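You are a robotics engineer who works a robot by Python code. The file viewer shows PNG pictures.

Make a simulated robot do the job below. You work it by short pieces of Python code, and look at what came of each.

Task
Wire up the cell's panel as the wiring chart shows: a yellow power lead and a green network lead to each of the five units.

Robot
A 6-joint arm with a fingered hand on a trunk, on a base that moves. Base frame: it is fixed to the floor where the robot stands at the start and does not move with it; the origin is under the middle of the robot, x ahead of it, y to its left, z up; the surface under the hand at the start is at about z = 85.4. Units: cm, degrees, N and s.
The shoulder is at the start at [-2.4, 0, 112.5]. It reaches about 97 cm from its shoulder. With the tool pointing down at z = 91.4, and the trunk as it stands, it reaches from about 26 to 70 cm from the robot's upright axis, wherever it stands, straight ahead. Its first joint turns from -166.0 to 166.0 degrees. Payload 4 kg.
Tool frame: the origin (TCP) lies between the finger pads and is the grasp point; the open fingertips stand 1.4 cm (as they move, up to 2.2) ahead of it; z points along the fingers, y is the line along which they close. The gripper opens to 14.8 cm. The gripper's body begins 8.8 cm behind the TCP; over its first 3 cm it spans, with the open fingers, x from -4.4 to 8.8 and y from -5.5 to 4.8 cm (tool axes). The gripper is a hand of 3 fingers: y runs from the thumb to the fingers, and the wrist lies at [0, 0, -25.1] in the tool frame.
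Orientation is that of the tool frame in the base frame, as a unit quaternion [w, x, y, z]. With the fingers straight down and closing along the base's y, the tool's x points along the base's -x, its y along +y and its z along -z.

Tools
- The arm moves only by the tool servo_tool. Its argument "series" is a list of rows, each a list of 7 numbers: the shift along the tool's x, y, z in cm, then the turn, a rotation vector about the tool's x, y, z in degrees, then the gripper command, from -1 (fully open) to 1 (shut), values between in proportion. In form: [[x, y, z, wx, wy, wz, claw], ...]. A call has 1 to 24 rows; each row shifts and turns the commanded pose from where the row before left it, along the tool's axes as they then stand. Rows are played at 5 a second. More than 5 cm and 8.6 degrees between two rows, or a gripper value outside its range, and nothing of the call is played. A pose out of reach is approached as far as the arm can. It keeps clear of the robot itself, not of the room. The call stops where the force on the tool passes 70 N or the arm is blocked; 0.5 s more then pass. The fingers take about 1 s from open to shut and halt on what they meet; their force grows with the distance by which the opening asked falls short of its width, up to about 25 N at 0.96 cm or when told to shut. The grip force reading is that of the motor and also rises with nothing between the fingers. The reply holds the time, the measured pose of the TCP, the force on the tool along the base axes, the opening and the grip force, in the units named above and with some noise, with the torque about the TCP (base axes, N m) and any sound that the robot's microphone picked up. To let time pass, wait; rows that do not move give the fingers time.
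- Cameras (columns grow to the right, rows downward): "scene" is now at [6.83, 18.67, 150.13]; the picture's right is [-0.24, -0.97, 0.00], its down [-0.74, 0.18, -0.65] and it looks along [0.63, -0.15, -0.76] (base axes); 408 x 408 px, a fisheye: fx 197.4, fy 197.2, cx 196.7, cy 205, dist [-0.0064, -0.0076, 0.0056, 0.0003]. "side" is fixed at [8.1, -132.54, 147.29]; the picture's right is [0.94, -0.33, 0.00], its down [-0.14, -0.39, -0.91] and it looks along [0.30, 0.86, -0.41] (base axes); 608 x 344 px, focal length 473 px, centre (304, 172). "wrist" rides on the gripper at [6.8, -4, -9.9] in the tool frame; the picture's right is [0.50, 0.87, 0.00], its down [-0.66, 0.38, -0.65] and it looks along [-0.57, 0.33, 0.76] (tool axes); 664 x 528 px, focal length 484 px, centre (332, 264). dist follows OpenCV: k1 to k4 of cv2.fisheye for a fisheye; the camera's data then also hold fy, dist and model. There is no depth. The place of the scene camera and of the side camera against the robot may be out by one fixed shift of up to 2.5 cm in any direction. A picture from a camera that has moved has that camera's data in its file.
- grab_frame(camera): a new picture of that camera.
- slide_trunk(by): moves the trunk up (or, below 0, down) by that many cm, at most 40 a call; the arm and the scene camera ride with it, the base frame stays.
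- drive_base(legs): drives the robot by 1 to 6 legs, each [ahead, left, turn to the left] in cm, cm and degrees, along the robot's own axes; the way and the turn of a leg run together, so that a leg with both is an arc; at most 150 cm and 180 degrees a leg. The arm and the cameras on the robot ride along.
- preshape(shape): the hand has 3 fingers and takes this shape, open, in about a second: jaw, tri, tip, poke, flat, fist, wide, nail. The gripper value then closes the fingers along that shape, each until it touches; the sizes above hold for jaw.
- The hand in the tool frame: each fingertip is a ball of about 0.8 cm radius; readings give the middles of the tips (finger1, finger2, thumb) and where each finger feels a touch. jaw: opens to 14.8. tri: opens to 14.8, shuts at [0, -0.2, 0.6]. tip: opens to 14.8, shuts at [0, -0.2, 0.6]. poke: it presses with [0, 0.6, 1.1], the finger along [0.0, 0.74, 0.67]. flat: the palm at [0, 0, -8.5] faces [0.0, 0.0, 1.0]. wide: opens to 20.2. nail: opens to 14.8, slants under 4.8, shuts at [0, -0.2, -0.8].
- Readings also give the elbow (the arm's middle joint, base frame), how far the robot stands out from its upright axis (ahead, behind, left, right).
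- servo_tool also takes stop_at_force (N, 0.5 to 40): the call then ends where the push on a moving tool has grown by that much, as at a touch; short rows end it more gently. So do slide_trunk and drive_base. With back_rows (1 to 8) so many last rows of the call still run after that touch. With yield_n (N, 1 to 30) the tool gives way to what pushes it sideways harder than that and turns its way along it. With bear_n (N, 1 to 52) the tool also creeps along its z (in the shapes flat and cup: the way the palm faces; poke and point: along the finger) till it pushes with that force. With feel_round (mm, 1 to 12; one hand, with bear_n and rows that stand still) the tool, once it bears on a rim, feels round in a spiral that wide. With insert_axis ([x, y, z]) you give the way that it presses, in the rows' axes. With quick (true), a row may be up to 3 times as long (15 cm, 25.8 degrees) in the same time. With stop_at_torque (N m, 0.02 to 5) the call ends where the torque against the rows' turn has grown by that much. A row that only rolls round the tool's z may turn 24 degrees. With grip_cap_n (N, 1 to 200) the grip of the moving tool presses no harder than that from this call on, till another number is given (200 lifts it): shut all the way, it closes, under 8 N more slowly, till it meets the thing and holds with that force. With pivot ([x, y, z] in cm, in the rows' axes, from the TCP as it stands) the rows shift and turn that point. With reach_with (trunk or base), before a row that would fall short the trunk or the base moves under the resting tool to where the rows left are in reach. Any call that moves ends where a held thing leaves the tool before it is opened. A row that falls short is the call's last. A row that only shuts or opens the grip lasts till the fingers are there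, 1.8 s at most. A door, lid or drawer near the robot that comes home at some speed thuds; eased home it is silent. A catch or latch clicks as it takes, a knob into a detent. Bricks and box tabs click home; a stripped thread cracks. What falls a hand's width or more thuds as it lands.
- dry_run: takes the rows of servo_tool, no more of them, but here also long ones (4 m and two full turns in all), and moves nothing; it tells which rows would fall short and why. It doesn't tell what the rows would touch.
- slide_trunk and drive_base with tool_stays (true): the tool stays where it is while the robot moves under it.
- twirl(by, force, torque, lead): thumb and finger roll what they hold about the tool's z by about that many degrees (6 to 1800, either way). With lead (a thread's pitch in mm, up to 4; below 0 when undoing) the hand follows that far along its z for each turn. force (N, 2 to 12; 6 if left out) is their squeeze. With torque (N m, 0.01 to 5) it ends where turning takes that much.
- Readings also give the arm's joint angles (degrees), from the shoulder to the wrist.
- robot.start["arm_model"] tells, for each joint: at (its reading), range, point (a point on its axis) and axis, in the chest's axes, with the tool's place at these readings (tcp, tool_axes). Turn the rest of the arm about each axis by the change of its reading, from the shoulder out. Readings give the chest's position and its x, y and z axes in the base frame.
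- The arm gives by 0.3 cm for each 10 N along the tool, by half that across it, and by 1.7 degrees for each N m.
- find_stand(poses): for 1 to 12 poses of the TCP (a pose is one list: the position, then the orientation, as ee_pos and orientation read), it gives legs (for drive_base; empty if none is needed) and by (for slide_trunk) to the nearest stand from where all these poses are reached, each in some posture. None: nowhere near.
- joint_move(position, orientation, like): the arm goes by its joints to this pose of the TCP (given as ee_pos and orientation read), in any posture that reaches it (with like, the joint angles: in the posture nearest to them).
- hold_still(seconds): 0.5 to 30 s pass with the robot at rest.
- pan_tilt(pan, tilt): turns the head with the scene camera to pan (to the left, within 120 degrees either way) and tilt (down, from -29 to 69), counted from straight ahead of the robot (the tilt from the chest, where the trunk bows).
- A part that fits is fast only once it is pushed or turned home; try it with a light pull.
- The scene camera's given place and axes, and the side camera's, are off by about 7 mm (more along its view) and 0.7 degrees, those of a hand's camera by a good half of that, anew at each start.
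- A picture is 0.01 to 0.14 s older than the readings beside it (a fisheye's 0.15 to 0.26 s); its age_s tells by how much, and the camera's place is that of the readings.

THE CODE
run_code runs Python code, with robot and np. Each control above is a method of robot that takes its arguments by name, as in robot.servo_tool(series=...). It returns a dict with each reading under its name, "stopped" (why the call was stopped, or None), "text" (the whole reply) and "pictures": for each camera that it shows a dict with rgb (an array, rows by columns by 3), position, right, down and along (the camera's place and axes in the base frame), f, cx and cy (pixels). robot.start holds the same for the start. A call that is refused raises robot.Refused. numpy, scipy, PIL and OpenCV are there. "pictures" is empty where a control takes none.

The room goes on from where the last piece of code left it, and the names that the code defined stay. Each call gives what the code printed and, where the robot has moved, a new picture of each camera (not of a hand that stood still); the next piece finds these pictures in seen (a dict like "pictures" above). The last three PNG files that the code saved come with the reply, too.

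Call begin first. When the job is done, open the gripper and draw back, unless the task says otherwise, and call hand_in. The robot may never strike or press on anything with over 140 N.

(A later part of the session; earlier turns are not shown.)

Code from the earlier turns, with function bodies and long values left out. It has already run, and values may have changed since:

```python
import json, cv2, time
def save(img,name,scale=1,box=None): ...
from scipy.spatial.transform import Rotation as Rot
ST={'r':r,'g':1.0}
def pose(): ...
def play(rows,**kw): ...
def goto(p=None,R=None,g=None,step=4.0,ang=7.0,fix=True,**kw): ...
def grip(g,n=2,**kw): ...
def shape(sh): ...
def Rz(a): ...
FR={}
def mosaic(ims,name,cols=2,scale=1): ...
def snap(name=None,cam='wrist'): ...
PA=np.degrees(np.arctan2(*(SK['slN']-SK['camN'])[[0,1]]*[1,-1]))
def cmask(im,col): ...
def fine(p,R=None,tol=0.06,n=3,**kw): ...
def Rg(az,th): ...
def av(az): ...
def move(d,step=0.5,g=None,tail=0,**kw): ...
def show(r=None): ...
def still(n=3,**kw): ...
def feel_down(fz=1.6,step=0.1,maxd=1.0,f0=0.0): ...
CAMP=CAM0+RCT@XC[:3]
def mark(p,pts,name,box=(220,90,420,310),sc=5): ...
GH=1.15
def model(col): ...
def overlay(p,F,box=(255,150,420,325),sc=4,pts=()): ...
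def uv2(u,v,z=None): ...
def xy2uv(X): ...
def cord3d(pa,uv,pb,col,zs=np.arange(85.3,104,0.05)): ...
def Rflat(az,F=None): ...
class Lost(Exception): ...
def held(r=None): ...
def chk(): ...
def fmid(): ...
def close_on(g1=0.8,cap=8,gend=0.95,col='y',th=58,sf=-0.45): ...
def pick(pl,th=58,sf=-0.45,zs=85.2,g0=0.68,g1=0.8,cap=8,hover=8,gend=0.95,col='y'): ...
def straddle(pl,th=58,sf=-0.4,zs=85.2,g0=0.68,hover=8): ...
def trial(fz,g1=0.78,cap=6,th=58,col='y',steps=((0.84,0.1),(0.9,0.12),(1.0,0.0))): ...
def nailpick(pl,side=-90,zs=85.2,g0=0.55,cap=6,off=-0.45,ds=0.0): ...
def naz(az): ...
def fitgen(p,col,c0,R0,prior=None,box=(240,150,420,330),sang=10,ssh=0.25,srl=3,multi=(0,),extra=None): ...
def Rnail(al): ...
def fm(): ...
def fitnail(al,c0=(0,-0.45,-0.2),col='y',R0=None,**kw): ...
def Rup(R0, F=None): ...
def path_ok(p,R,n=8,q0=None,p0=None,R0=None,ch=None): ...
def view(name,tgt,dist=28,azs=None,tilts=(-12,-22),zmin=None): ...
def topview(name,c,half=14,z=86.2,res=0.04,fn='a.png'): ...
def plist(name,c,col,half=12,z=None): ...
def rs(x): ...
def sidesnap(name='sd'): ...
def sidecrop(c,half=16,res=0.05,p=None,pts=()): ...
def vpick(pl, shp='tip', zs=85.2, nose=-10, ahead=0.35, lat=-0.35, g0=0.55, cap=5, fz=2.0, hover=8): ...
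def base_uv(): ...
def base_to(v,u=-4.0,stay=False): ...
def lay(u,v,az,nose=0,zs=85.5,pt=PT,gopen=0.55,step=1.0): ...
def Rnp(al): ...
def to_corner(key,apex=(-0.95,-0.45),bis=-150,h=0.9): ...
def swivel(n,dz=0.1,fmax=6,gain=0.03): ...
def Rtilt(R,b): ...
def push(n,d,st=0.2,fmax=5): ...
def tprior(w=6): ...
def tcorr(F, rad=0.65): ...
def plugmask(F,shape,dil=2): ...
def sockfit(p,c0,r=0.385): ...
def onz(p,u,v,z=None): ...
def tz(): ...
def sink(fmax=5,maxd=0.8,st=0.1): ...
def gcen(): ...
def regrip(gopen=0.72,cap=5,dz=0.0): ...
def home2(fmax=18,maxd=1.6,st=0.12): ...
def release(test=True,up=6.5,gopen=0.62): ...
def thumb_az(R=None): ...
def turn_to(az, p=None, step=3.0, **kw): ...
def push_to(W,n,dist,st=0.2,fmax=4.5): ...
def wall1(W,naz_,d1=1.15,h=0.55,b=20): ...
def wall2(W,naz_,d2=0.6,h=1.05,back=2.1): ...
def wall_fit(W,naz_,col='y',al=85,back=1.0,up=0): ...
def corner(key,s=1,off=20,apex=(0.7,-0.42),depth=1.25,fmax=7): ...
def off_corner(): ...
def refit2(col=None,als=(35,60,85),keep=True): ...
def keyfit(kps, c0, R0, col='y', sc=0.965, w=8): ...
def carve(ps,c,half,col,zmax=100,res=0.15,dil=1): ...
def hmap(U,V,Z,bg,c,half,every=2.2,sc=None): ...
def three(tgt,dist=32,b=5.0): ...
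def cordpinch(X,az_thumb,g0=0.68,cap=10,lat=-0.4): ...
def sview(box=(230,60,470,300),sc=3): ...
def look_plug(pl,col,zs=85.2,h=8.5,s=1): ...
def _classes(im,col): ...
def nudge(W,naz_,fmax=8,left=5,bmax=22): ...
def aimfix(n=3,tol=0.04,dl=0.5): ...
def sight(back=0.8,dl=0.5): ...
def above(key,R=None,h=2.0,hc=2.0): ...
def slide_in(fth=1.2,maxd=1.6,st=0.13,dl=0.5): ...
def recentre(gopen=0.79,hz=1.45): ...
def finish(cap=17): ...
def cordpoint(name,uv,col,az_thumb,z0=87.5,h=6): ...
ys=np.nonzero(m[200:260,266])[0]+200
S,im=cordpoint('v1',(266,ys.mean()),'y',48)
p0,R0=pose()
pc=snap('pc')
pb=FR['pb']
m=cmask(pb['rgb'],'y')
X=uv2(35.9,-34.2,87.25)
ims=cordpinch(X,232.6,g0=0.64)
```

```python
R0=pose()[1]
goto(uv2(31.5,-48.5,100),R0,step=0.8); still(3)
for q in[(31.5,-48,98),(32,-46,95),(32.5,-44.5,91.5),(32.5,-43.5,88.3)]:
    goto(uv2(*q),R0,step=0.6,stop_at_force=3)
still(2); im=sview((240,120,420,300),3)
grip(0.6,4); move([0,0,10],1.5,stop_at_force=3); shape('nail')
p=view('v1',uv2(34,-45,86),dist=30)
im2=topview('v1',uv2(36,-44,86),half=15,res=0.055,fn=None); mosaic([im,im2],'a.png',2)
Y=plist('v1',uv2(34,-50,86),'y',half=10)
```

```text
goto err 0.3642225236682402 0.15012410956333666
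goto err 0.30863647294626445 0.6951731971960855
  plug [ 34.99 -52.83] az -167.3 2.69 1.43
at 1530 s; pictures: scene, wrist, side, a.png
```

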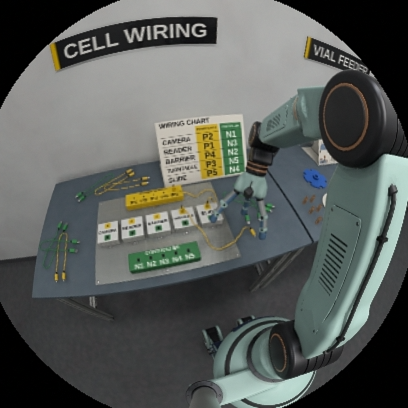

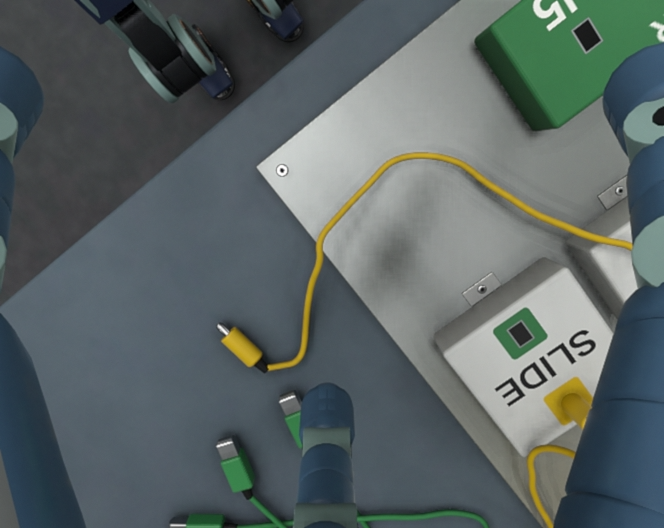

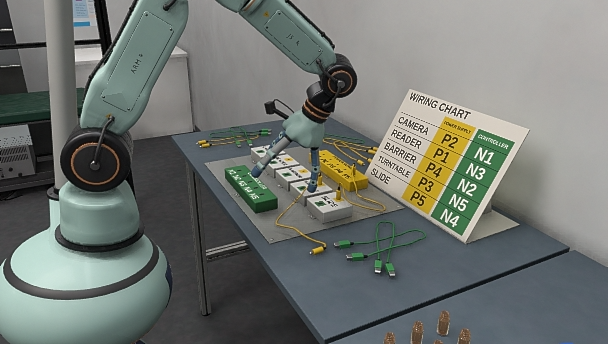

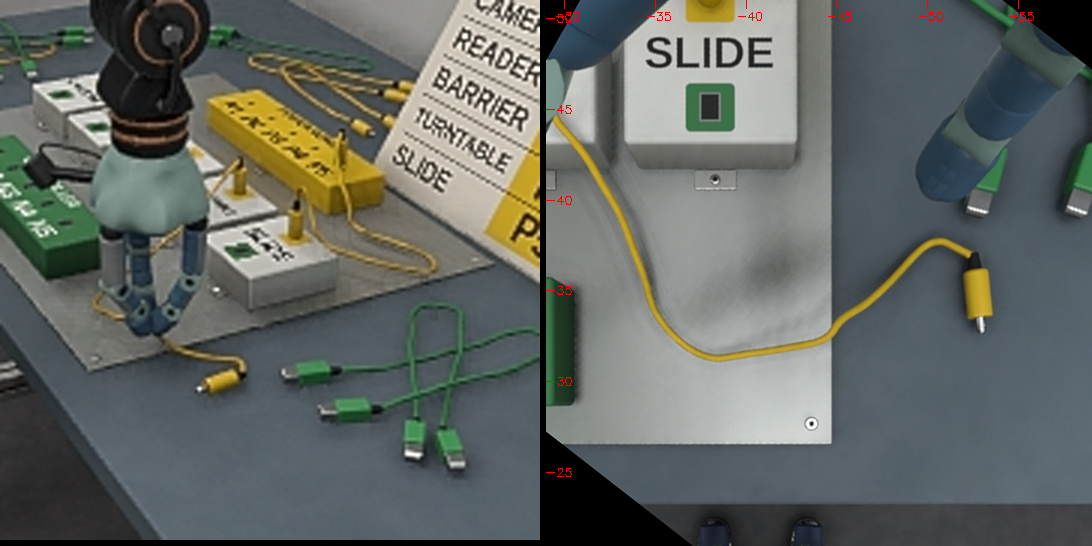

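```python
def nominal(col='y',al=33,psi=-13,c=(0.62,-0.45,-0.85),sc=0.965):
    R=Rz(psi)@Rnp(al); a=R[:,2]; c=np.array(c); cm=CAMP+(c-CAMP)/sc
    ST['F']=dict(x=np.r_[cm,0,0,0],R=R,tip=cm+model(col)['L']*a,rms=0,col=col); ST['T']=c+a*model(col)['L']*sc; ST['pc']=c
    return overlay(snap('n1'),ST['F'],(240,140,420,350),2)
def alpha():
    a=ST['F']['R'][:,2]; al=np.degrees(np.arcsin(a[2])); return al if a[0]*0.95-a[1]*0.3>0 else 180-al
q=look_plug(Y[0],'y')
vpick(q,'nail',85.2,nose=0,ahead=0,lat=-0.45,g0=0.6,cap=6,fz=2.5,hover=6)
grip(1.0,2,grip_cap_n=6); chk(); move([0,0,7],1.0,tail=1); chk()
ims=corner('R',s=1,apex=(0.78,-0.4),depth=1.1)[1:]
off_corner(); ims.append(nominal())
mosaic(ims,'a.png',3)
```

```text
plug [ 35.03 -53.13] az -165.3 2.81 1.34 moved [ 0.07 -0.29]
1552.7 ee [41.65, -47.57, 84.98] F [-0.04, 1.57, 5.57] w 2.95 gf 0.0 tips [[1.88, 1.15, -0.74], [-2.02, 1.21, -0.84], [0.0, -2.25, -0.74]] touch [[1.61, 1.07, -0.02], [-1.63, 1.01, 0.0], None]
1554.4 ee [41.64, -47.58, 84.94] F [-0.22, -0.28, 2.27] w 1.58 gf 4.4 tips [[1.18, 0.89, -0.88], [-1.11, 0.61, -1.0], [-0.02, -1.66, -0.78]] touch [[0.92, 0.25, -0.81], [-1.0, 0.09, -0.74], [-0.12, -1.22, -0.58]]
1555.5 ee [41.71, -47.52, 85.69] F [-0.09, -0.29, 0.0] w 1.55 gf 3.4 tips [[1.21, 0.82, -0.88], [-1.11, 0.61, -1.0], [-0.04, -1.68, -0.87]] touch [[0.89, 0.29, -0.82], [-0.96, 0.12, -0.74], [-0.07, -1.15, -0.7]]
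1556.2 ee [41.72, -47.52, 85.69] F [-0.22, -0.16, -0.22] w 1.59 gf 5.7 tips [[1.21, 0.82, -0.88], [-1.11, 0.61, -1.0], [0.02, -1.63, -0.78]] touch [[0.84, 0.28, -0.77], [-1.02, 0.07, -0.92], [-0.1, -1.01, -0.77]]
0.07:[ 0.3  0.1 -0.3] 0.02:[-0.4 -0.  -1.7] -0.02:[-0.2  0.3 -2.5] -0.22:[ 0.4 -0.4 -3.7] -0.29:[ 1.1 -0.3 -5.3] -0.43:[ 2.2 -0.8 -4.3] -0.70:[ 2.3 -0.1 -2.5] -0.83:[ 1.4 -0.2 -2.9] -0.97:[ 1.3 -0.4 -3.6] -1.08:[ 1.   0.1 -1.5] -1.24:[ 0.5  0.7 -1.4]
[-0.94 -0.5  -1.24]
1576.2 ee [46.58, -37.38, 87.52] F [-0.86, -0.25, 1.39] w 1.23 gf 3.6 tips [[1.06, 0.71, -0.94], [-0.86, 0.63, -1.12], [0.03, -1.44, -0.94]] touch [[0.66, 0.34, -1.18], [-0.57, 0.15, -1.34], [0.08, -0.84, -1.07]]
at 1579 s; pictures: scene, wrist, side, pick.png, a.png
```

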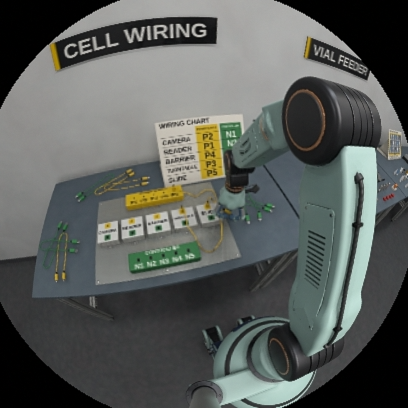

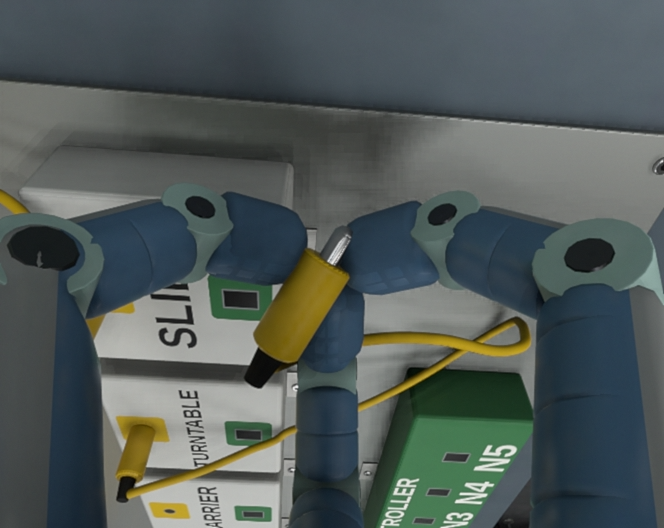

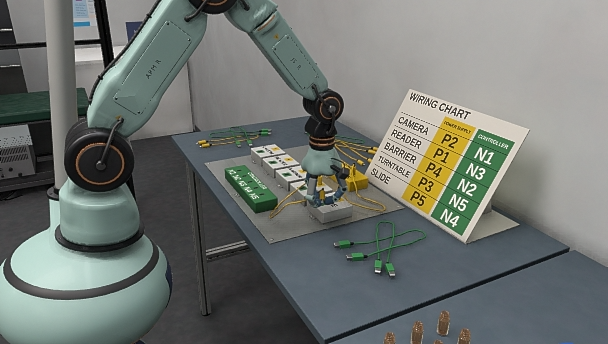

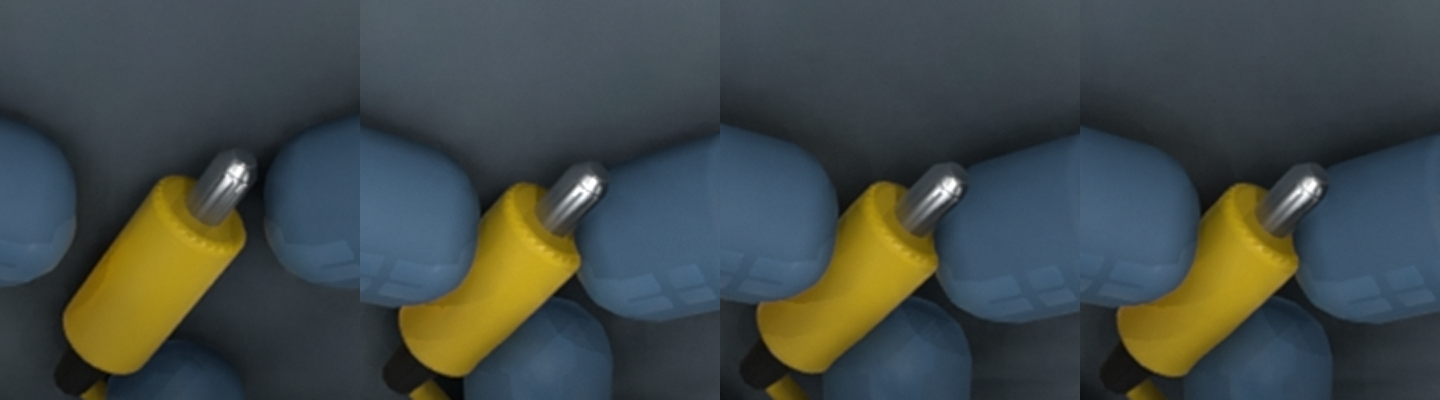

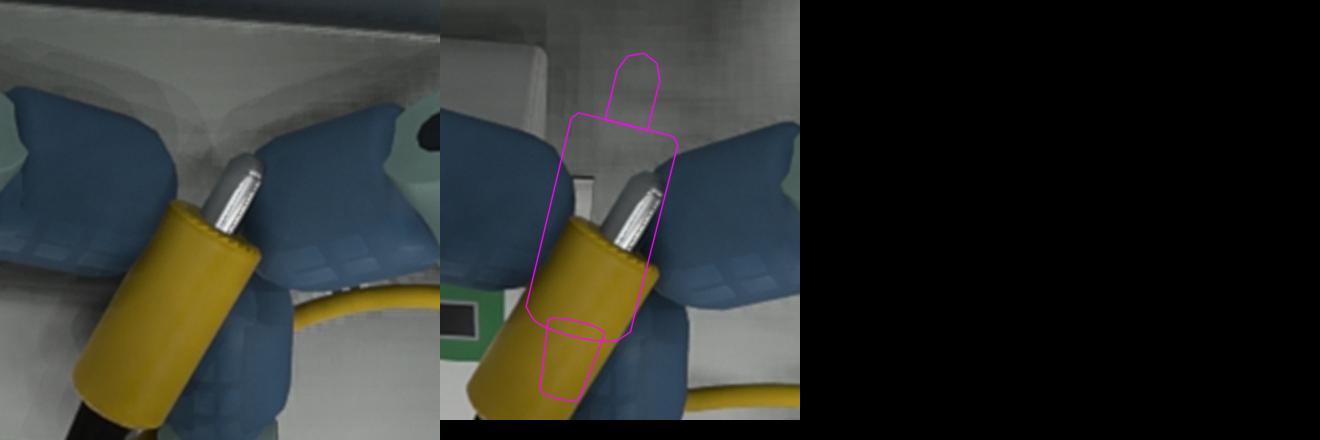

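```python
def laydown(u,v,az_thumb=None,zs=85.2):
    azt=thumb_az() if az_thumb is None else az_thumb; X=uv2(u,v,zs)
    turn_to(azt,X+[0,0,max(5,min(pose()[0][2]-zs,8))],step=1.5); goto(X+[0,0,1.0],step=1.0,stop_at_force=3)
    move([0,0,-0.6],0.2,stop_at_force=2); feel_down(0.9,0.12,0.9)
    grip(0.76,3); grip(0.45,3); move([0,0,0.5],0.25,tail=2); move([0,0,8],1.0,tail=2,stop_at_force=2)
laydown(33,-51,320)
p=snap('lk'); Y=plist('lk',uv2(33,-51,86),'y',half=6); 
```

```text
plug [ 34.24 -51.04] az -145.2 2.8 1.36
at 1599 s; pictures: scene, wrist, side
```

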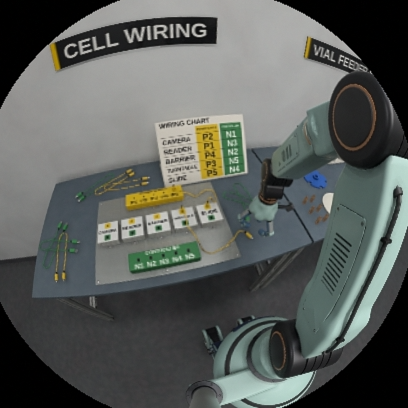

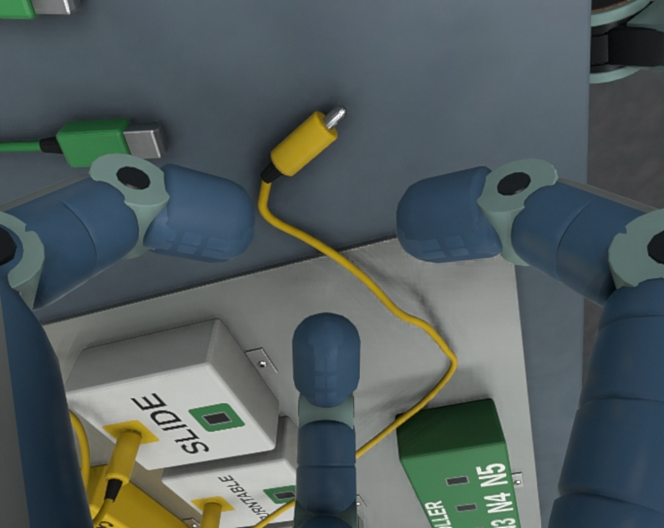

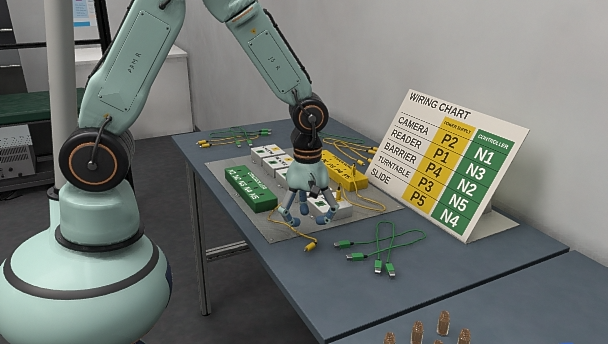

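```python
def lying(col,h,c0):
    p=snap('n1'); hz=0.66 if col=='y' else GH/2*0.965; zk=-0.03-hz+h
    c0=np.array([c0[0],c0[1],zk]); pr=lambda c,R:[R[2,2]*40,(c[2]-zk-0.3)*3]+([R[2,0]*40] if col=='g' else [])
    G=fitgen(p,col,c0,Rnp(0),prior=pr,sang=20,ssh=0.6,box=(230,140,430,350),multi=(0,)); c=G['x'][:3]
    k=(zk-CAMP[2])/(c[2]-CAMP[2]); ct=CAMP+k*(c-CAMP); a=G['R'][:,2]; psi=np.degrees(np.arctan2(a[1],a[0]))
    print('lying c',ct,'psi %.1f k %.3f rms %.2f'%(psi,k,G['rms']))
    return ct,psi,G['rms'],overlay(p,G,(240,140,420,340),2)
def vpick2(pl,col='y',zs=85.2,ahead=0.12,lat=-0.58,g0=0.56,cap=6,fz=2.3,hover=6):
    R=Rg(pl['az']+90,0); grip(g0,3,grip_cap_n=cap) if abs(ST['g']-g0)>0.045 else None
    pg=np.array(pl['c'])-R@[ahead,lat,0]; pg[2]=zs
    goto(pg+[0,0,hover],R); r=goto(pg+[0,0,2.0],R,step=1.5,stop_at_force=5)
    if r['stopped']: raise Lost('stopped')
    fine(pg+[0,0,2.0],R); r=move([0,0,-1.6],0.4,stop_at_force=3)
    ok,f=feel_down(1.0,0.12,1.2); z0=pose()[0][2]; print('touch at',round(z0,2),ST['r']['touch'])
    if not ok or abs(z0-zs+0.15)>0.45: show(); raise Lost('odd touch')
    move([0,0,0.3],0.3,tail=2); ims=[]
    for i in range(3):
        ct,psi,rms,im=lying(col,0.25,(ahead,lat)); e=np.array([ct[0]-ahead,ct[1]-lat,0])
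        if i==0: ims.append(im)
        if rms>0.3 or np.linalg.norm(e)>0.9 or abs(psi)>15: mosaic([im],'pick.png',1); raise Lost('lying fit')
        if np.linalg.norm(e)<0.08 and abs(psi)<3 or i==2: break
        play([[float(e[0]),float(e[1]),0,0,0,float(np.clip(psi,-8,8)) if abs(psi)>2 else 0,ST['g']]]+[[0,0,0,0,0,0,ST['g']]]*2)
    ims.append(im); move([0,0,-0.25],0.25,tail=1); feel_down(fz-0.6,0.1,0.6)
    grip(1.0,6,grip_cap_n=cap,bear_n=fz); show(); ims.append(mark(snap(),[],None,(240,140,420,340),2))
    move([0,0,0.8],0.4,tail=2); grip(1.0,3,grip_cap_n=cap+1); grip(1.0,1,grip_cap_n=cap); show()
    ct,psi,rms,im=lying(col,-0.05,(ahead,lat)); ims.append(im); mosaic(ims,'pick.png',4); chk()
    return ct,psi
q=look_plug(Y[0],'y'); ct,psi=vpick2(q)
```

```text
plug [ 34.22 -50.97] az -146.0 2.82 1.35 moved [-0.04  0.07]
touch at 84.96 [[1.62, 0.78, -0.02], [-1.69, 0.94, 0.04], [0.01, -2.26, -0.03]]
lying c [ 0.24 -0.39 -0.44] psi 2.5 k 0.973 rms 0.19
lying c [ 0.14 -0.59 -0.44] psi -0.2 k 0.973 rms 0.19
1616.4 ee [40.35, -45.31, 84.88] F [0.08, -0.21, 2.22] w 1.76 gf 4.1 tips [[1.19, 0.74, -1.03], [-1.28, 0.88, -0.88], [0.07, -1.7, -0.96]] touch [[1.11, 0.1, -0.9], [-0.97, 0.38, -0.92], [-0.02, -1.24, -0.54]]
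1618.4 ee [40.41, -45.3, 85.54] F [-0.34, -0.26, -0.47] w 1.68 gf 4.4 tips [[1.19, 0.73, -0.83], [-1.26, 0.72, -0.93], [-0.04, -1.64, -0.82]] touch [[1.19, 0.06, -0.81], [-1.02, 0.22, -0.94], [0.09, -1.17, -0.77]]
lying c [ 0.26 -0.52 -0.74] psi -4.3 k 0.981 rms 0.25
at 1618 s; pictures: scene, wrist, side, pick.png
```

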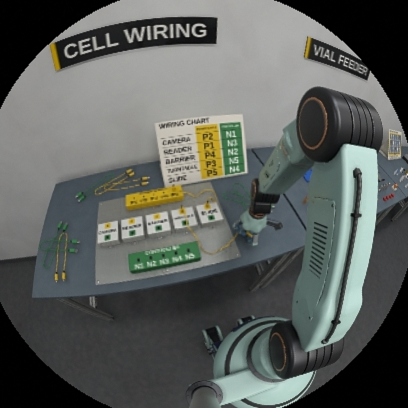

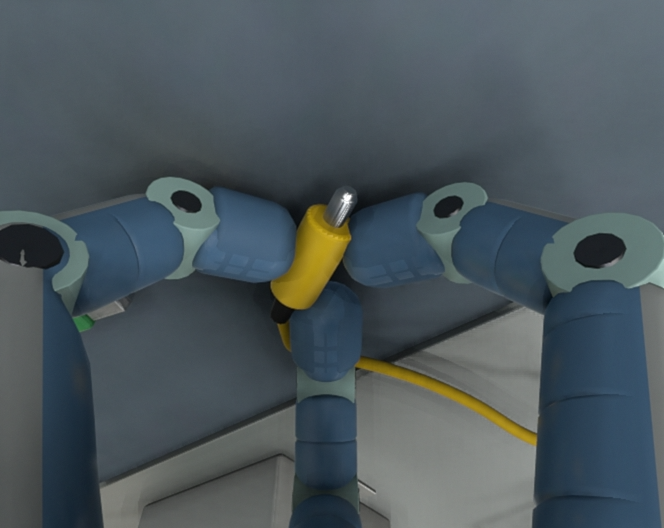

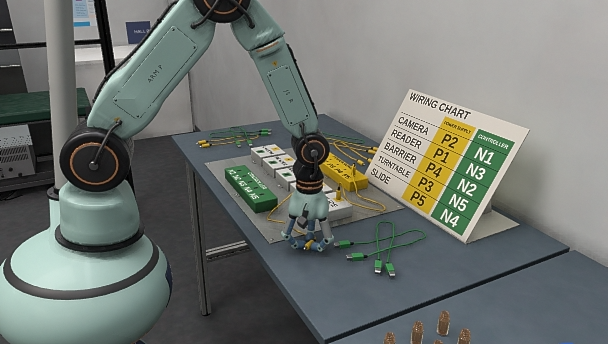

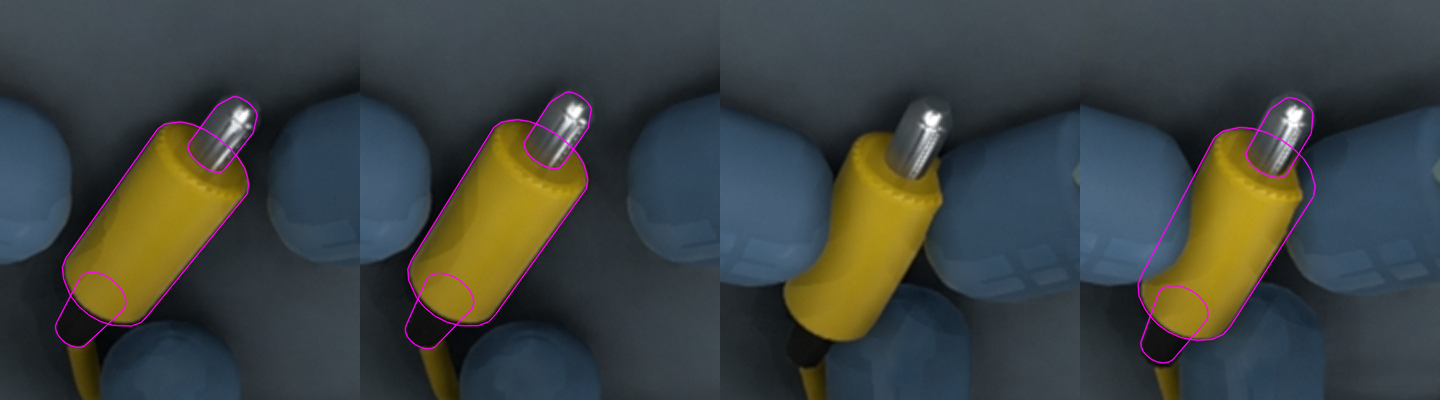

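```python
move([0,0,7],1.0,tail=1); chk()
ims=corner('R',s=1,apex=(0.8,-0.42),depth=1.1)[1:]
off_corner(); ims.append(nominal()); ims.append(refit2(als=(30,45)))
mosaic(ims,'a.png',3)
```

```text
0.00:[-0.1  0.1  0.5] -0.14:[-0.1  0.2 -0.6] -0.12:[-0.4  0.4 -2.4] -0.19:[ 0.2  0.3 -3.9] -0.38:[ 0.8 -0.1 -4.9] -0.67:[ 0.6 -0.6 -2.7] -0.74:[ 0.4  0.1 -2.3] -0.75:[ 0.8  0.  -2.5] -0.99:[ 1.   0.9 -1.9] -1.24:[ 1.8  0.8 -0.9]
[-0.83 -0.53 -1.24]
1636.6 ee [46.59, -37.27, 87.52] F [-1.26, -1.47, 0.91] w 1.23 gf 6.3 tips [[0.89, 0.72, -0.91], [-0.81, 0.71, -0.95], [-0.03, -1.63, -0.8]] touch [[0.73, 0.17, -0.72], [-0.57, 0.17, -1.28], [0.16, -1.11, -0.89]]
alpha 25 psi -9 rms 0.18 k 0.942 T [ 2.58 -0.77 -0.01] c [ 0.71 -0.47 -0.9 ] gcen [ 0.11 -0.24]
at 1639 s; pictures: scene, wrist, side, a.png
```

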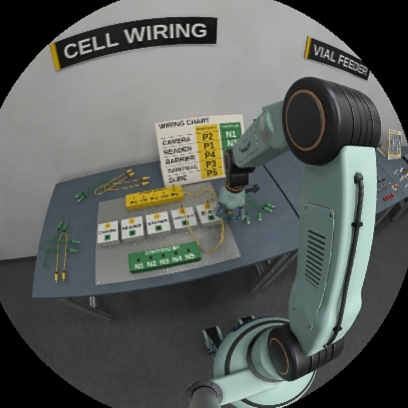

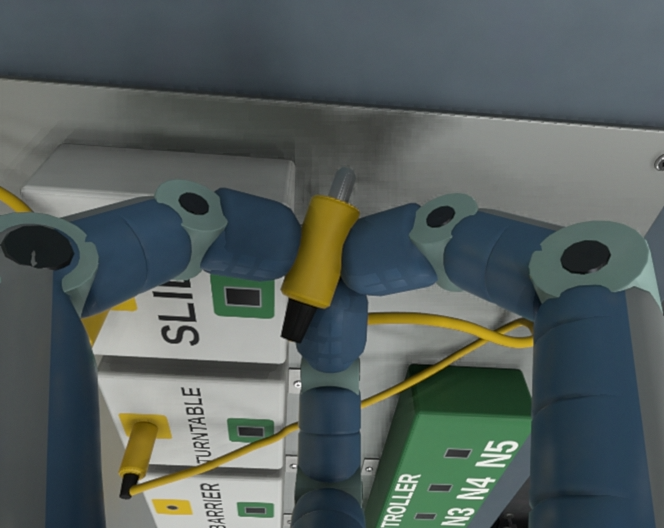

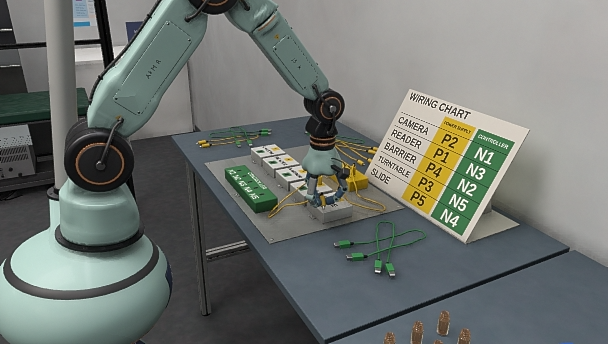

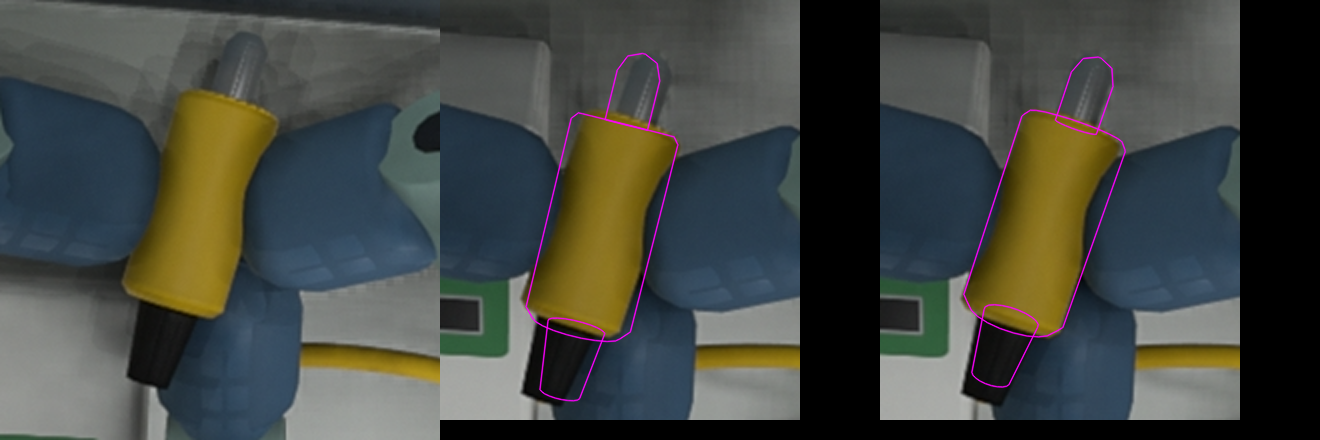

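```python
nominal(psi=-8,al=32)
grip(0.87,3,grip_cap_n=6); chk()
W=uv2(32,-30.35,88.76); nz=PA+90
def upright(W,nz,col='y'):
    ims=[]
    try:
        for i in range(4):
            ims+=nudge(W,nz,left=13)[1:]
            if ST['F']['rms']>0.27: raise Lost('fit')
            if alpha()>77: break
        grip(0.92,3,grip_cap_n=7); chk(); move([0,0,3.5],0.8,tail=2); chk()
        ims.append(refit2(als=(75,90))); show()
    finally: mosaic(ims or [snap()['rgb']],'a.png',4)
upright(W,nz)
```

```text
b 22 psi -8 h 0.46 pin below top 0.74 off 1.21
1650.1 ee [36.33, -28.72, 89.31] F [1.05, -1.02, 3.12] w 1.07 gf 3.0 tips [[0.75, 0.75, -0.95], [-0.88, 0.7, -0.91], [0.03, -1.52, -0.75]] touch [[0.53, 0.26, -0.87], [-0.62, 0.24, -1.17], [0.01, -1.04, -0.8]]
Traceback (most recent call last):
  File "code157", line 14, in <module>
    upright(W,nz)
    ~~~~~~~^^^^^^
  File "code157", line 8, in upright
    ims+=nudge(W,nz,left=13)[1:]
         ~~~~~^^^^^^^^^^^^^^
  File "code144", line 15, in nudge
    if r['stopped'] or np.linalg.norm(f0)>1.5: show(); raise Lost('touched')
                                                       ^^^^^^^^^^^^^^^^^^^^^
Lost: touched
at 1650 s; pictures: scene, wrist, side
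```

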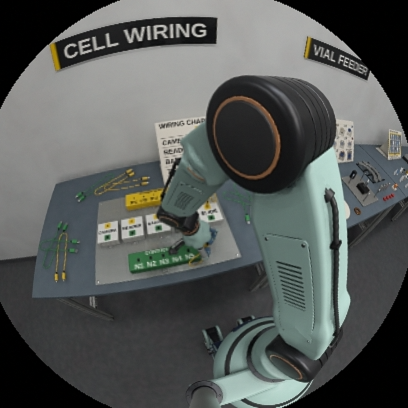

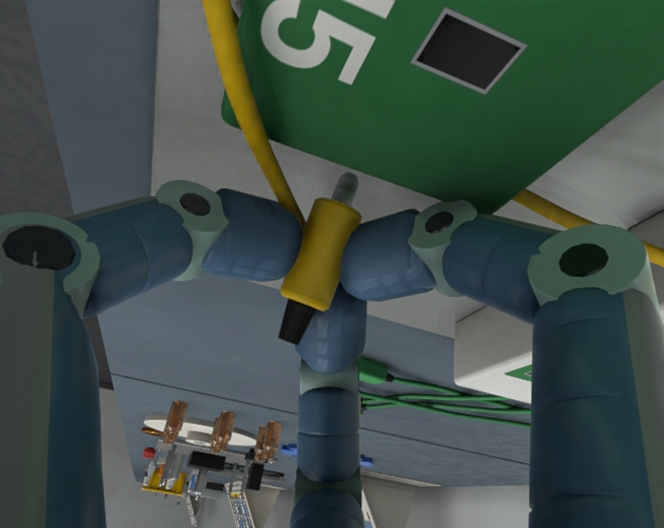

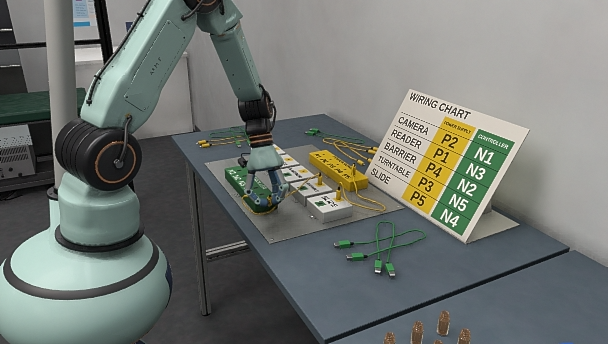

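```python
move(-av(nz)*0.8+[0,0,2.5],0.6); goto(None,Rg(thumb_az(),0)); still(2); show(); chk()
def nudge(W,naz_,fmax=8,left=13,bmax=26):
    n=av(naz_); a=ST['F']['R'][:,2]; T=ST['T']; al=np.degrees(np.arcsin(a[2])); psi=np.clip(np.degrees(np.arctan2(a[1],a[0])),-40,30)
    b=float(np.clip(60-al,0,bmax)); b=b if b>5 else 0
    if b>0: psi=-27 if b>12 else min(psi,-15)
    Rv=Rg(naz_+psi+90,0); ax=np.cross([0,0,1.],n); R=Rot.from_rotvec(ax*np.radians(b)).as_matrix()@Rv
    tips=np.array(ST['r']['fingertips']); kn=[np.array([3.6*np.cos(t),3.6*np.sin(t),-1.7]) for t in np.radians([30,150,270])]
    low=max([-(R@t)[2]+0.8 for t in tips]+[-(R@t)[2]+1.15 for t in kn]); dT=-(R@T)[2]
    h=max(low+0.2,min(dT-0.8,1.05)); G=T-a*(T[2]+0.8)/a[2]     # grasp point on the plug's axis
    if abs(G[0])>0.6: G=np.array([0.3,-0.4,-0.8])
    L=np.linalg.norm(T-G); off=(R@(T-G))@n; print('b %.0f psi %.0f h %.2f pin below top %.2f off %.2f'%(b,psi,h,dT-h,off))
    if dT-h<0.4: raise Lost('pin too short')
    lat=np.cross([0,0,1.],n); gap=0.7 if ST['F']['col']=='y' else 0.9; P=W-n*((R@T)@n+gap)-lat*((R@T)@lat)+[0,0,h]
    if np.linalg.norm(pose()[0]-P)>4 or np.degrees(Rot.from_matrix(pose()[1].T@R).magnitude())>50:
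        turn_to(naz_+psi+90,P-n*0.3+[0,0,3.2],step=2); goto(P-n*0.2+[0,0,1.6],R,step=1)
    else:
        goto(P-n*0.2+[0,0,0.7],R,step=0.5,ang=5)
    chk(); r=fine(P,R,step=0.4,stop_at_force=2); chk()
    f0=still(3)
    if r['stopped'] or np.linalg.norm(f0)>1.3: show(); raise Lost('touched')
    out=[]; s0=pose()[0]@n; sc=None; need=off-L*np.sin(np.radians(left if b==0 else 8))+0.1
    for j in range(18):
        move(n*0.18,0.3,tail=3); f=fm()-f0; s=pose()[0]@n-s0; gc=gcen()[0]; out.append('%.2f:%.1f,%.1f'%(s,f@n,f[2]))
        if sc is None and -f@n>0.6: sc=min(s-0.15,0.85)
        if -f@n>fmax or not held() or s>(sc if sc is not None else 0.85)+need-0.08 or gc@[0.87,-0.5]>0.45: break
    print('; '.join(out)); show(); im=mark(snap(),[],None,(240,140,420,350),2)
    move(-n*1.3,0.3,tail=2); chk()
    return [im,refit2()]
ims=[refit2(als=(20,35)),mark(FR['n1'],[],None,(240,140,420,350),4)]
mosaic(ims,'a.png',2)
```

```text
1653.2 ee [36.44, -29.35, 91.54] F [0.28, 0.24, -0.15] w 1.06 gf 2.4 tips [[0.86, 0.8, -0.95], [-0.88, 0.7, -0.91], [0.03, -1.52, -0.75]] touch [[0.8, 0.24, -0.64], [-0.55, 0.24, -1.21], [0.2, -1.01, -0.95]]
alpha 29 psi -10 rms 0.21 k 0.944 T [ 2.49 -0.78  0.16] c [ 0.67 -0.46 -0.84] gcen [ 0.05 -0.22]
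at 1653 s; pictures: scene, wrist, side, a.png
```

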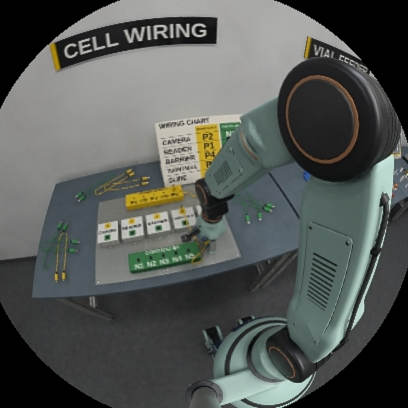

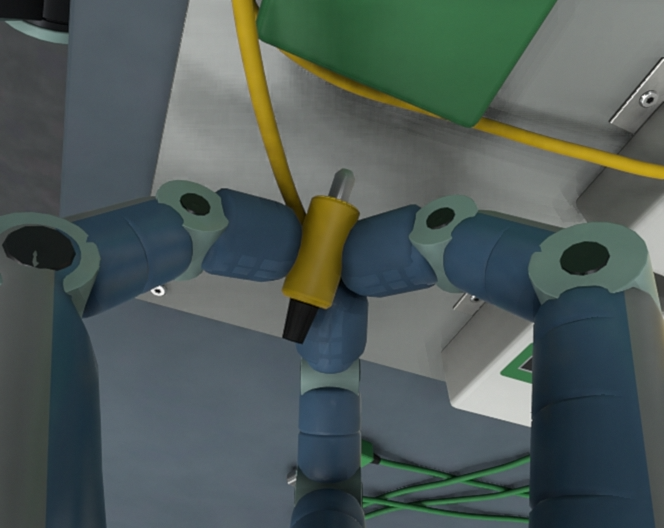

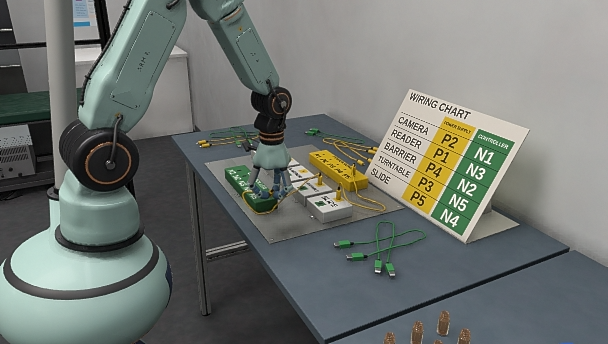

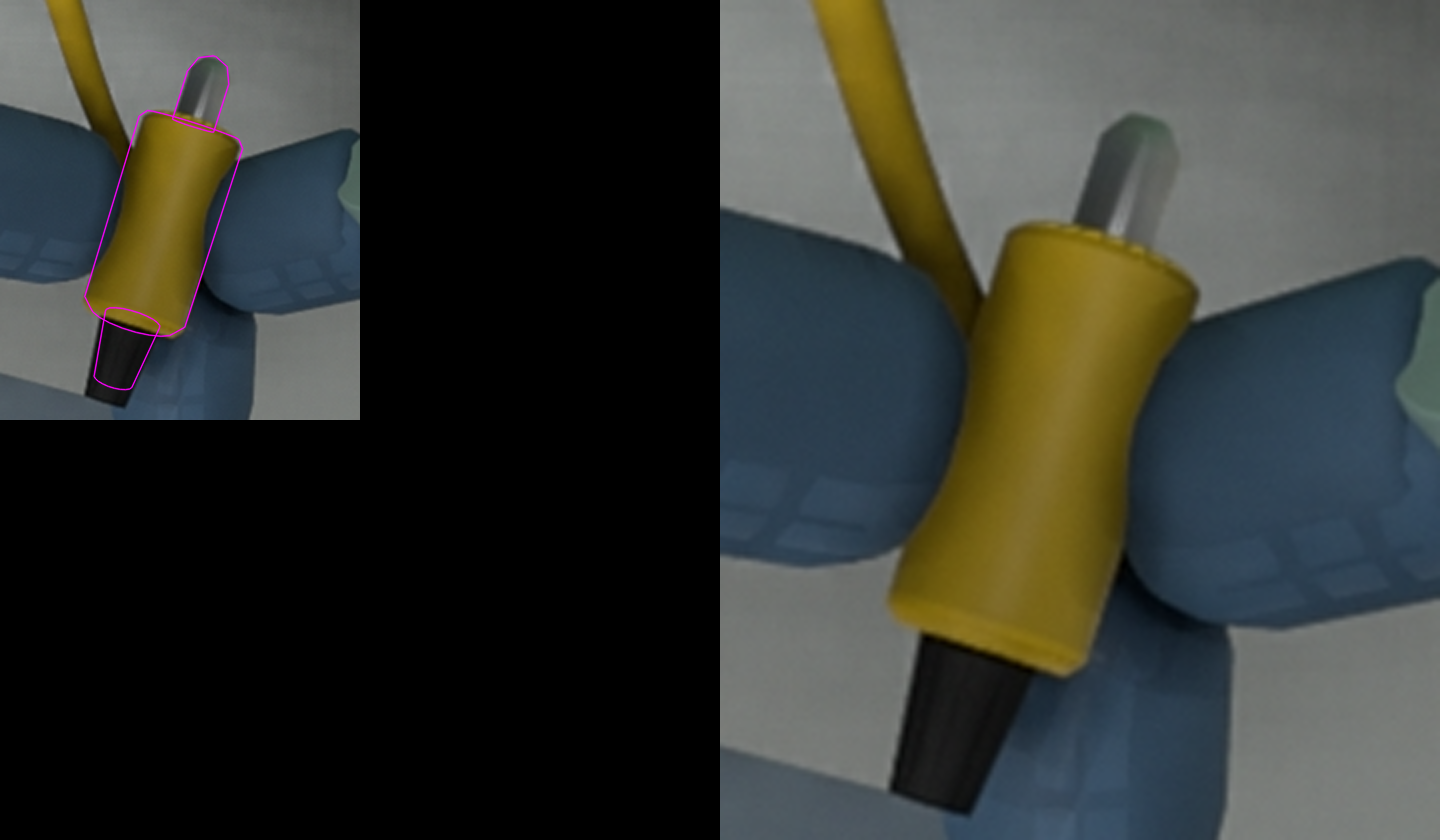

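```python
grip(1.0,1,grip_cap_n=5); grip(0.89,3,grip_cap_n=5); show(); chk()
nominal(psi=-9,al=31,c=(0.62,-0.45,-0.85))
upright(W,nz)
```

```text
1654.5 ee [36.44, -29.35, 91.54] F [0.58, -0.27, -0.02] w 1.06 gf 3.3 tips [[0.86, 0.8, -0.95], [-0.88, 0.7, -0.91], [0.03, -1.52, -0.75]] touch [[0.71, 0.23, -0.62], [-0.62, 0.17, -1.28], [0.16, -0.93, -0.85]]
b 26 psi -27 h 0.68 pin below top 0.65 off 1.39
0.24:-0.2,-0.3; 0.09:-0.5,-0.2; 0.48:-0.5,-0.1; 0.67:-0.6,-0.1; 0.85:-0.3,0.1; 1.07:-0.3,-0.3; 1.20:-2.0,0.7; 1.25:-3.1,1.4; 1.48:-5.1,2.8; 1.56:-5.3,3.7; 1.91:-2.6,3.4
1668.7 ee [35.64, -26.76, 89.71] F [0.22, -2.34, 3.79] w 0.99 gf 5.0 tips [[0.56, 0.91, -0.99], [-0.87, 0.47, -1.02], [-0.04, -1.4, -0.81]] touch [[0.42, 0.39, -0.68], [-0.33, 0.19, -1.11], [0.22, -0.91, -0.9]]
alpha 56 psi -8 rms 0.17 k 0.946 T [ 1.7  -0.49  1.  ] c [ 0.52 -0.33 -0.74] gcen [ 0.22 -0.21]
b 0 psi -8 h 0.20 pin below top 0.80 off 1.23
0.21:-0.3,-0.3; 0.26:-0.5,-0.4; 0.57:-0.0,-0.4; 0.54:-0.7,-0.0; 0.77:-2.1,-0.1; 0.76:-3.9,1.3; 1.10:-3.8,0.8; 1.26:-2.6,0.3
1682.1 ee [36.15, -26.91, 89.04] F [0.02, -2.7, 0.48] w 0.9 gf 2.3 tips [[0.89, 0.99, -0.86], [-0.84, 0.53, -0.99], [-0.03, -1.51, -0.8]] touch [[0.58, 0.35, -0.34], None, [0.26, -0.88, -0.53]]
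alpha 84 psi -18 rms 0.15 k 0.952 T [ 0.62 -0.36  1.6 ] c [ 0.4  -0.29 -0.5 ] gcen [ 0.38 -0.23]
alpha 83 psi -22 rms 0.15 k 0.956 T [ 0.59 -0.33  1.72] c [ 0.36 -0.24 -0.39] gcen [ 0.37 -0.15]
1685.9 ee [36.37, -27.99, 92.55] F [0.01, -0.01, -0.04] w 0.84 gf 3.1 tips [[1.01, 0.95, -0.67], [-0.73, 0.5, -0.91], [-0.01, -1.36, -0.7]] touch [[0.68, 0.3, -0.25], None, [0.47, -0.89, -0.39]]
at 1686 s; pictures: scene, wrist, side, a.png
```

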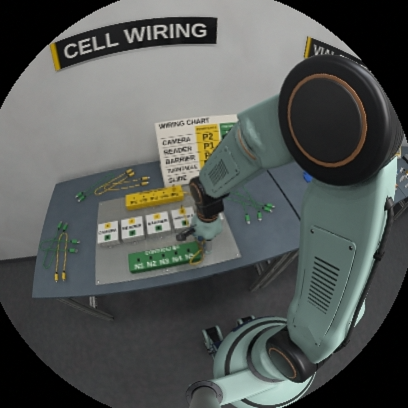

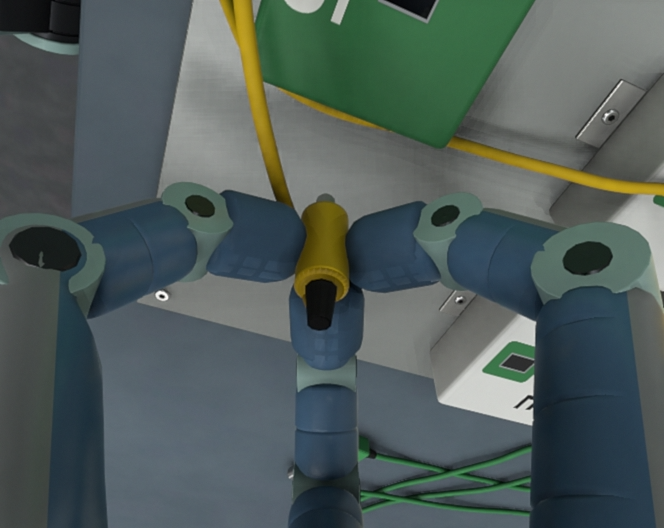

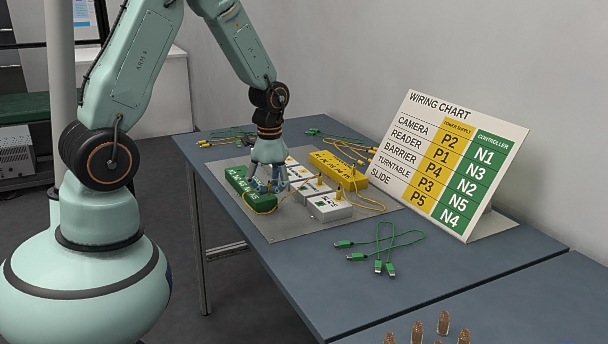

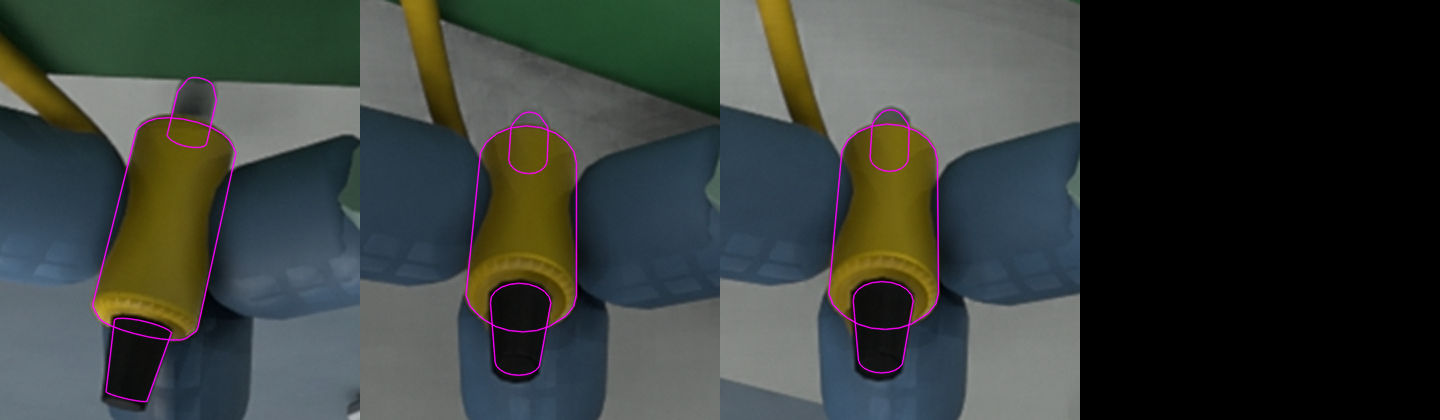

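```python
goto(uv2(33,-37,97),step=1.0); chk()
turn_to(190,uv2(44,-47,99),step=1.2); chk()
turn_to(225,uv2(56,-45,99),step=1.2); chk(); im1=sview((260,110,440,260),3)
base_to(-25,stay=True); chk()
turn_to(265,uv2(57,-32,98),step=1.0); chk()
turn_to(273,uv2(58,-20,96),step=1.0); chk(); show()
mosaic([im1,sview((260,110,440,260),3)],'a.png',2)
```

```text
goto err 0.3356059644845238 0.22739934036459955
goto err 0.35761478467782243 0.3268040096565946
base None [ -4.25 -25.67] 7.2 [61.3, -36.82, 99.04]
1703.3 ee [60.22, -12.16, 96.02] F [-0.3, -0.8, 0.5] w 0.84 gf 2.8 tips [[1.01, 0.95, -0.67], [-0.73, 0.5, -0.91], [0.02, -1.46, -0.67]] touch [[0.78, 0.19, -0.15], None, [0.43, -1.06, -0.39]]
at 1703 s; pictures: scene, wrist, side, a.png
```

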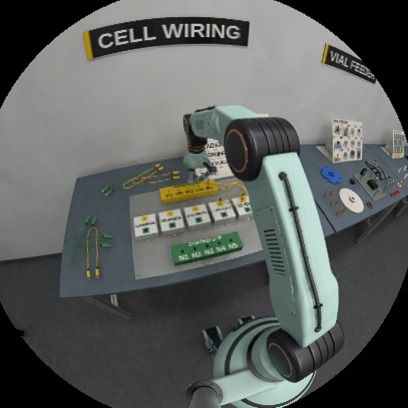

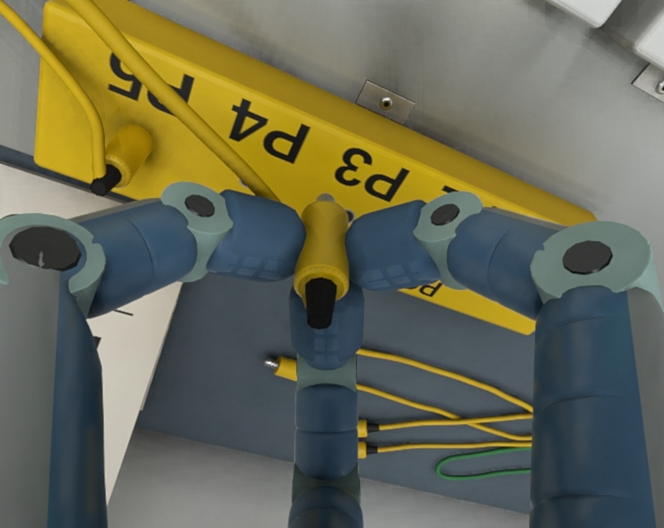

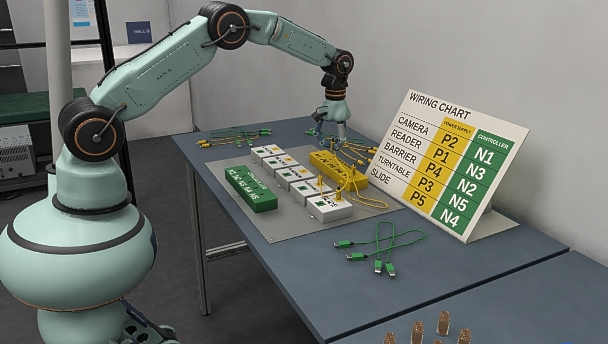

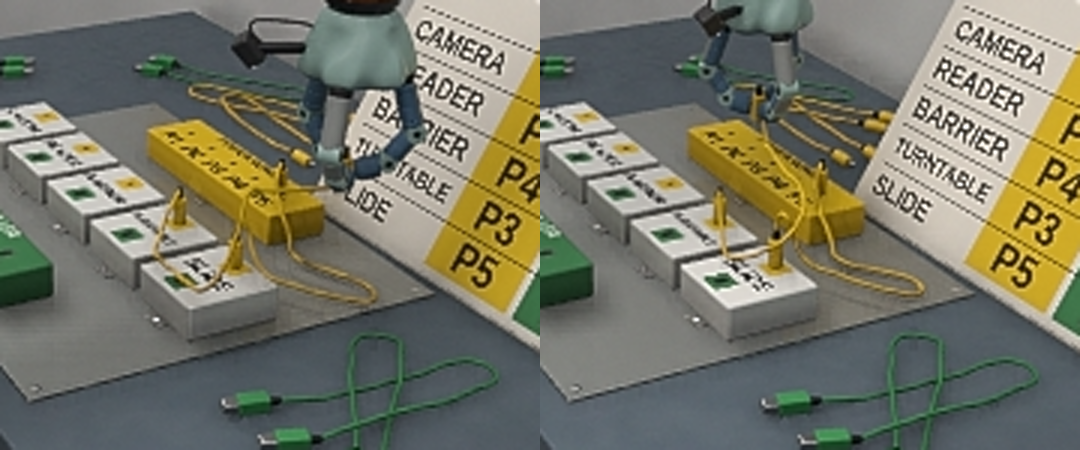

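```python
a=sview((300,140,380,225),8); s=snap(None,'scene')
b=cv2.resize(s['rgb'][160:235,185:260],None,fx=9,fy=9,interpolation=cv2.INTER_CUBIC)
mosaic([a,b],'a.png',2); print(still(5))
```

```text
[ 0.15 -0.38 -0.4 ]
at 1704 s; pictures: scene, wrist, side, a.png
```

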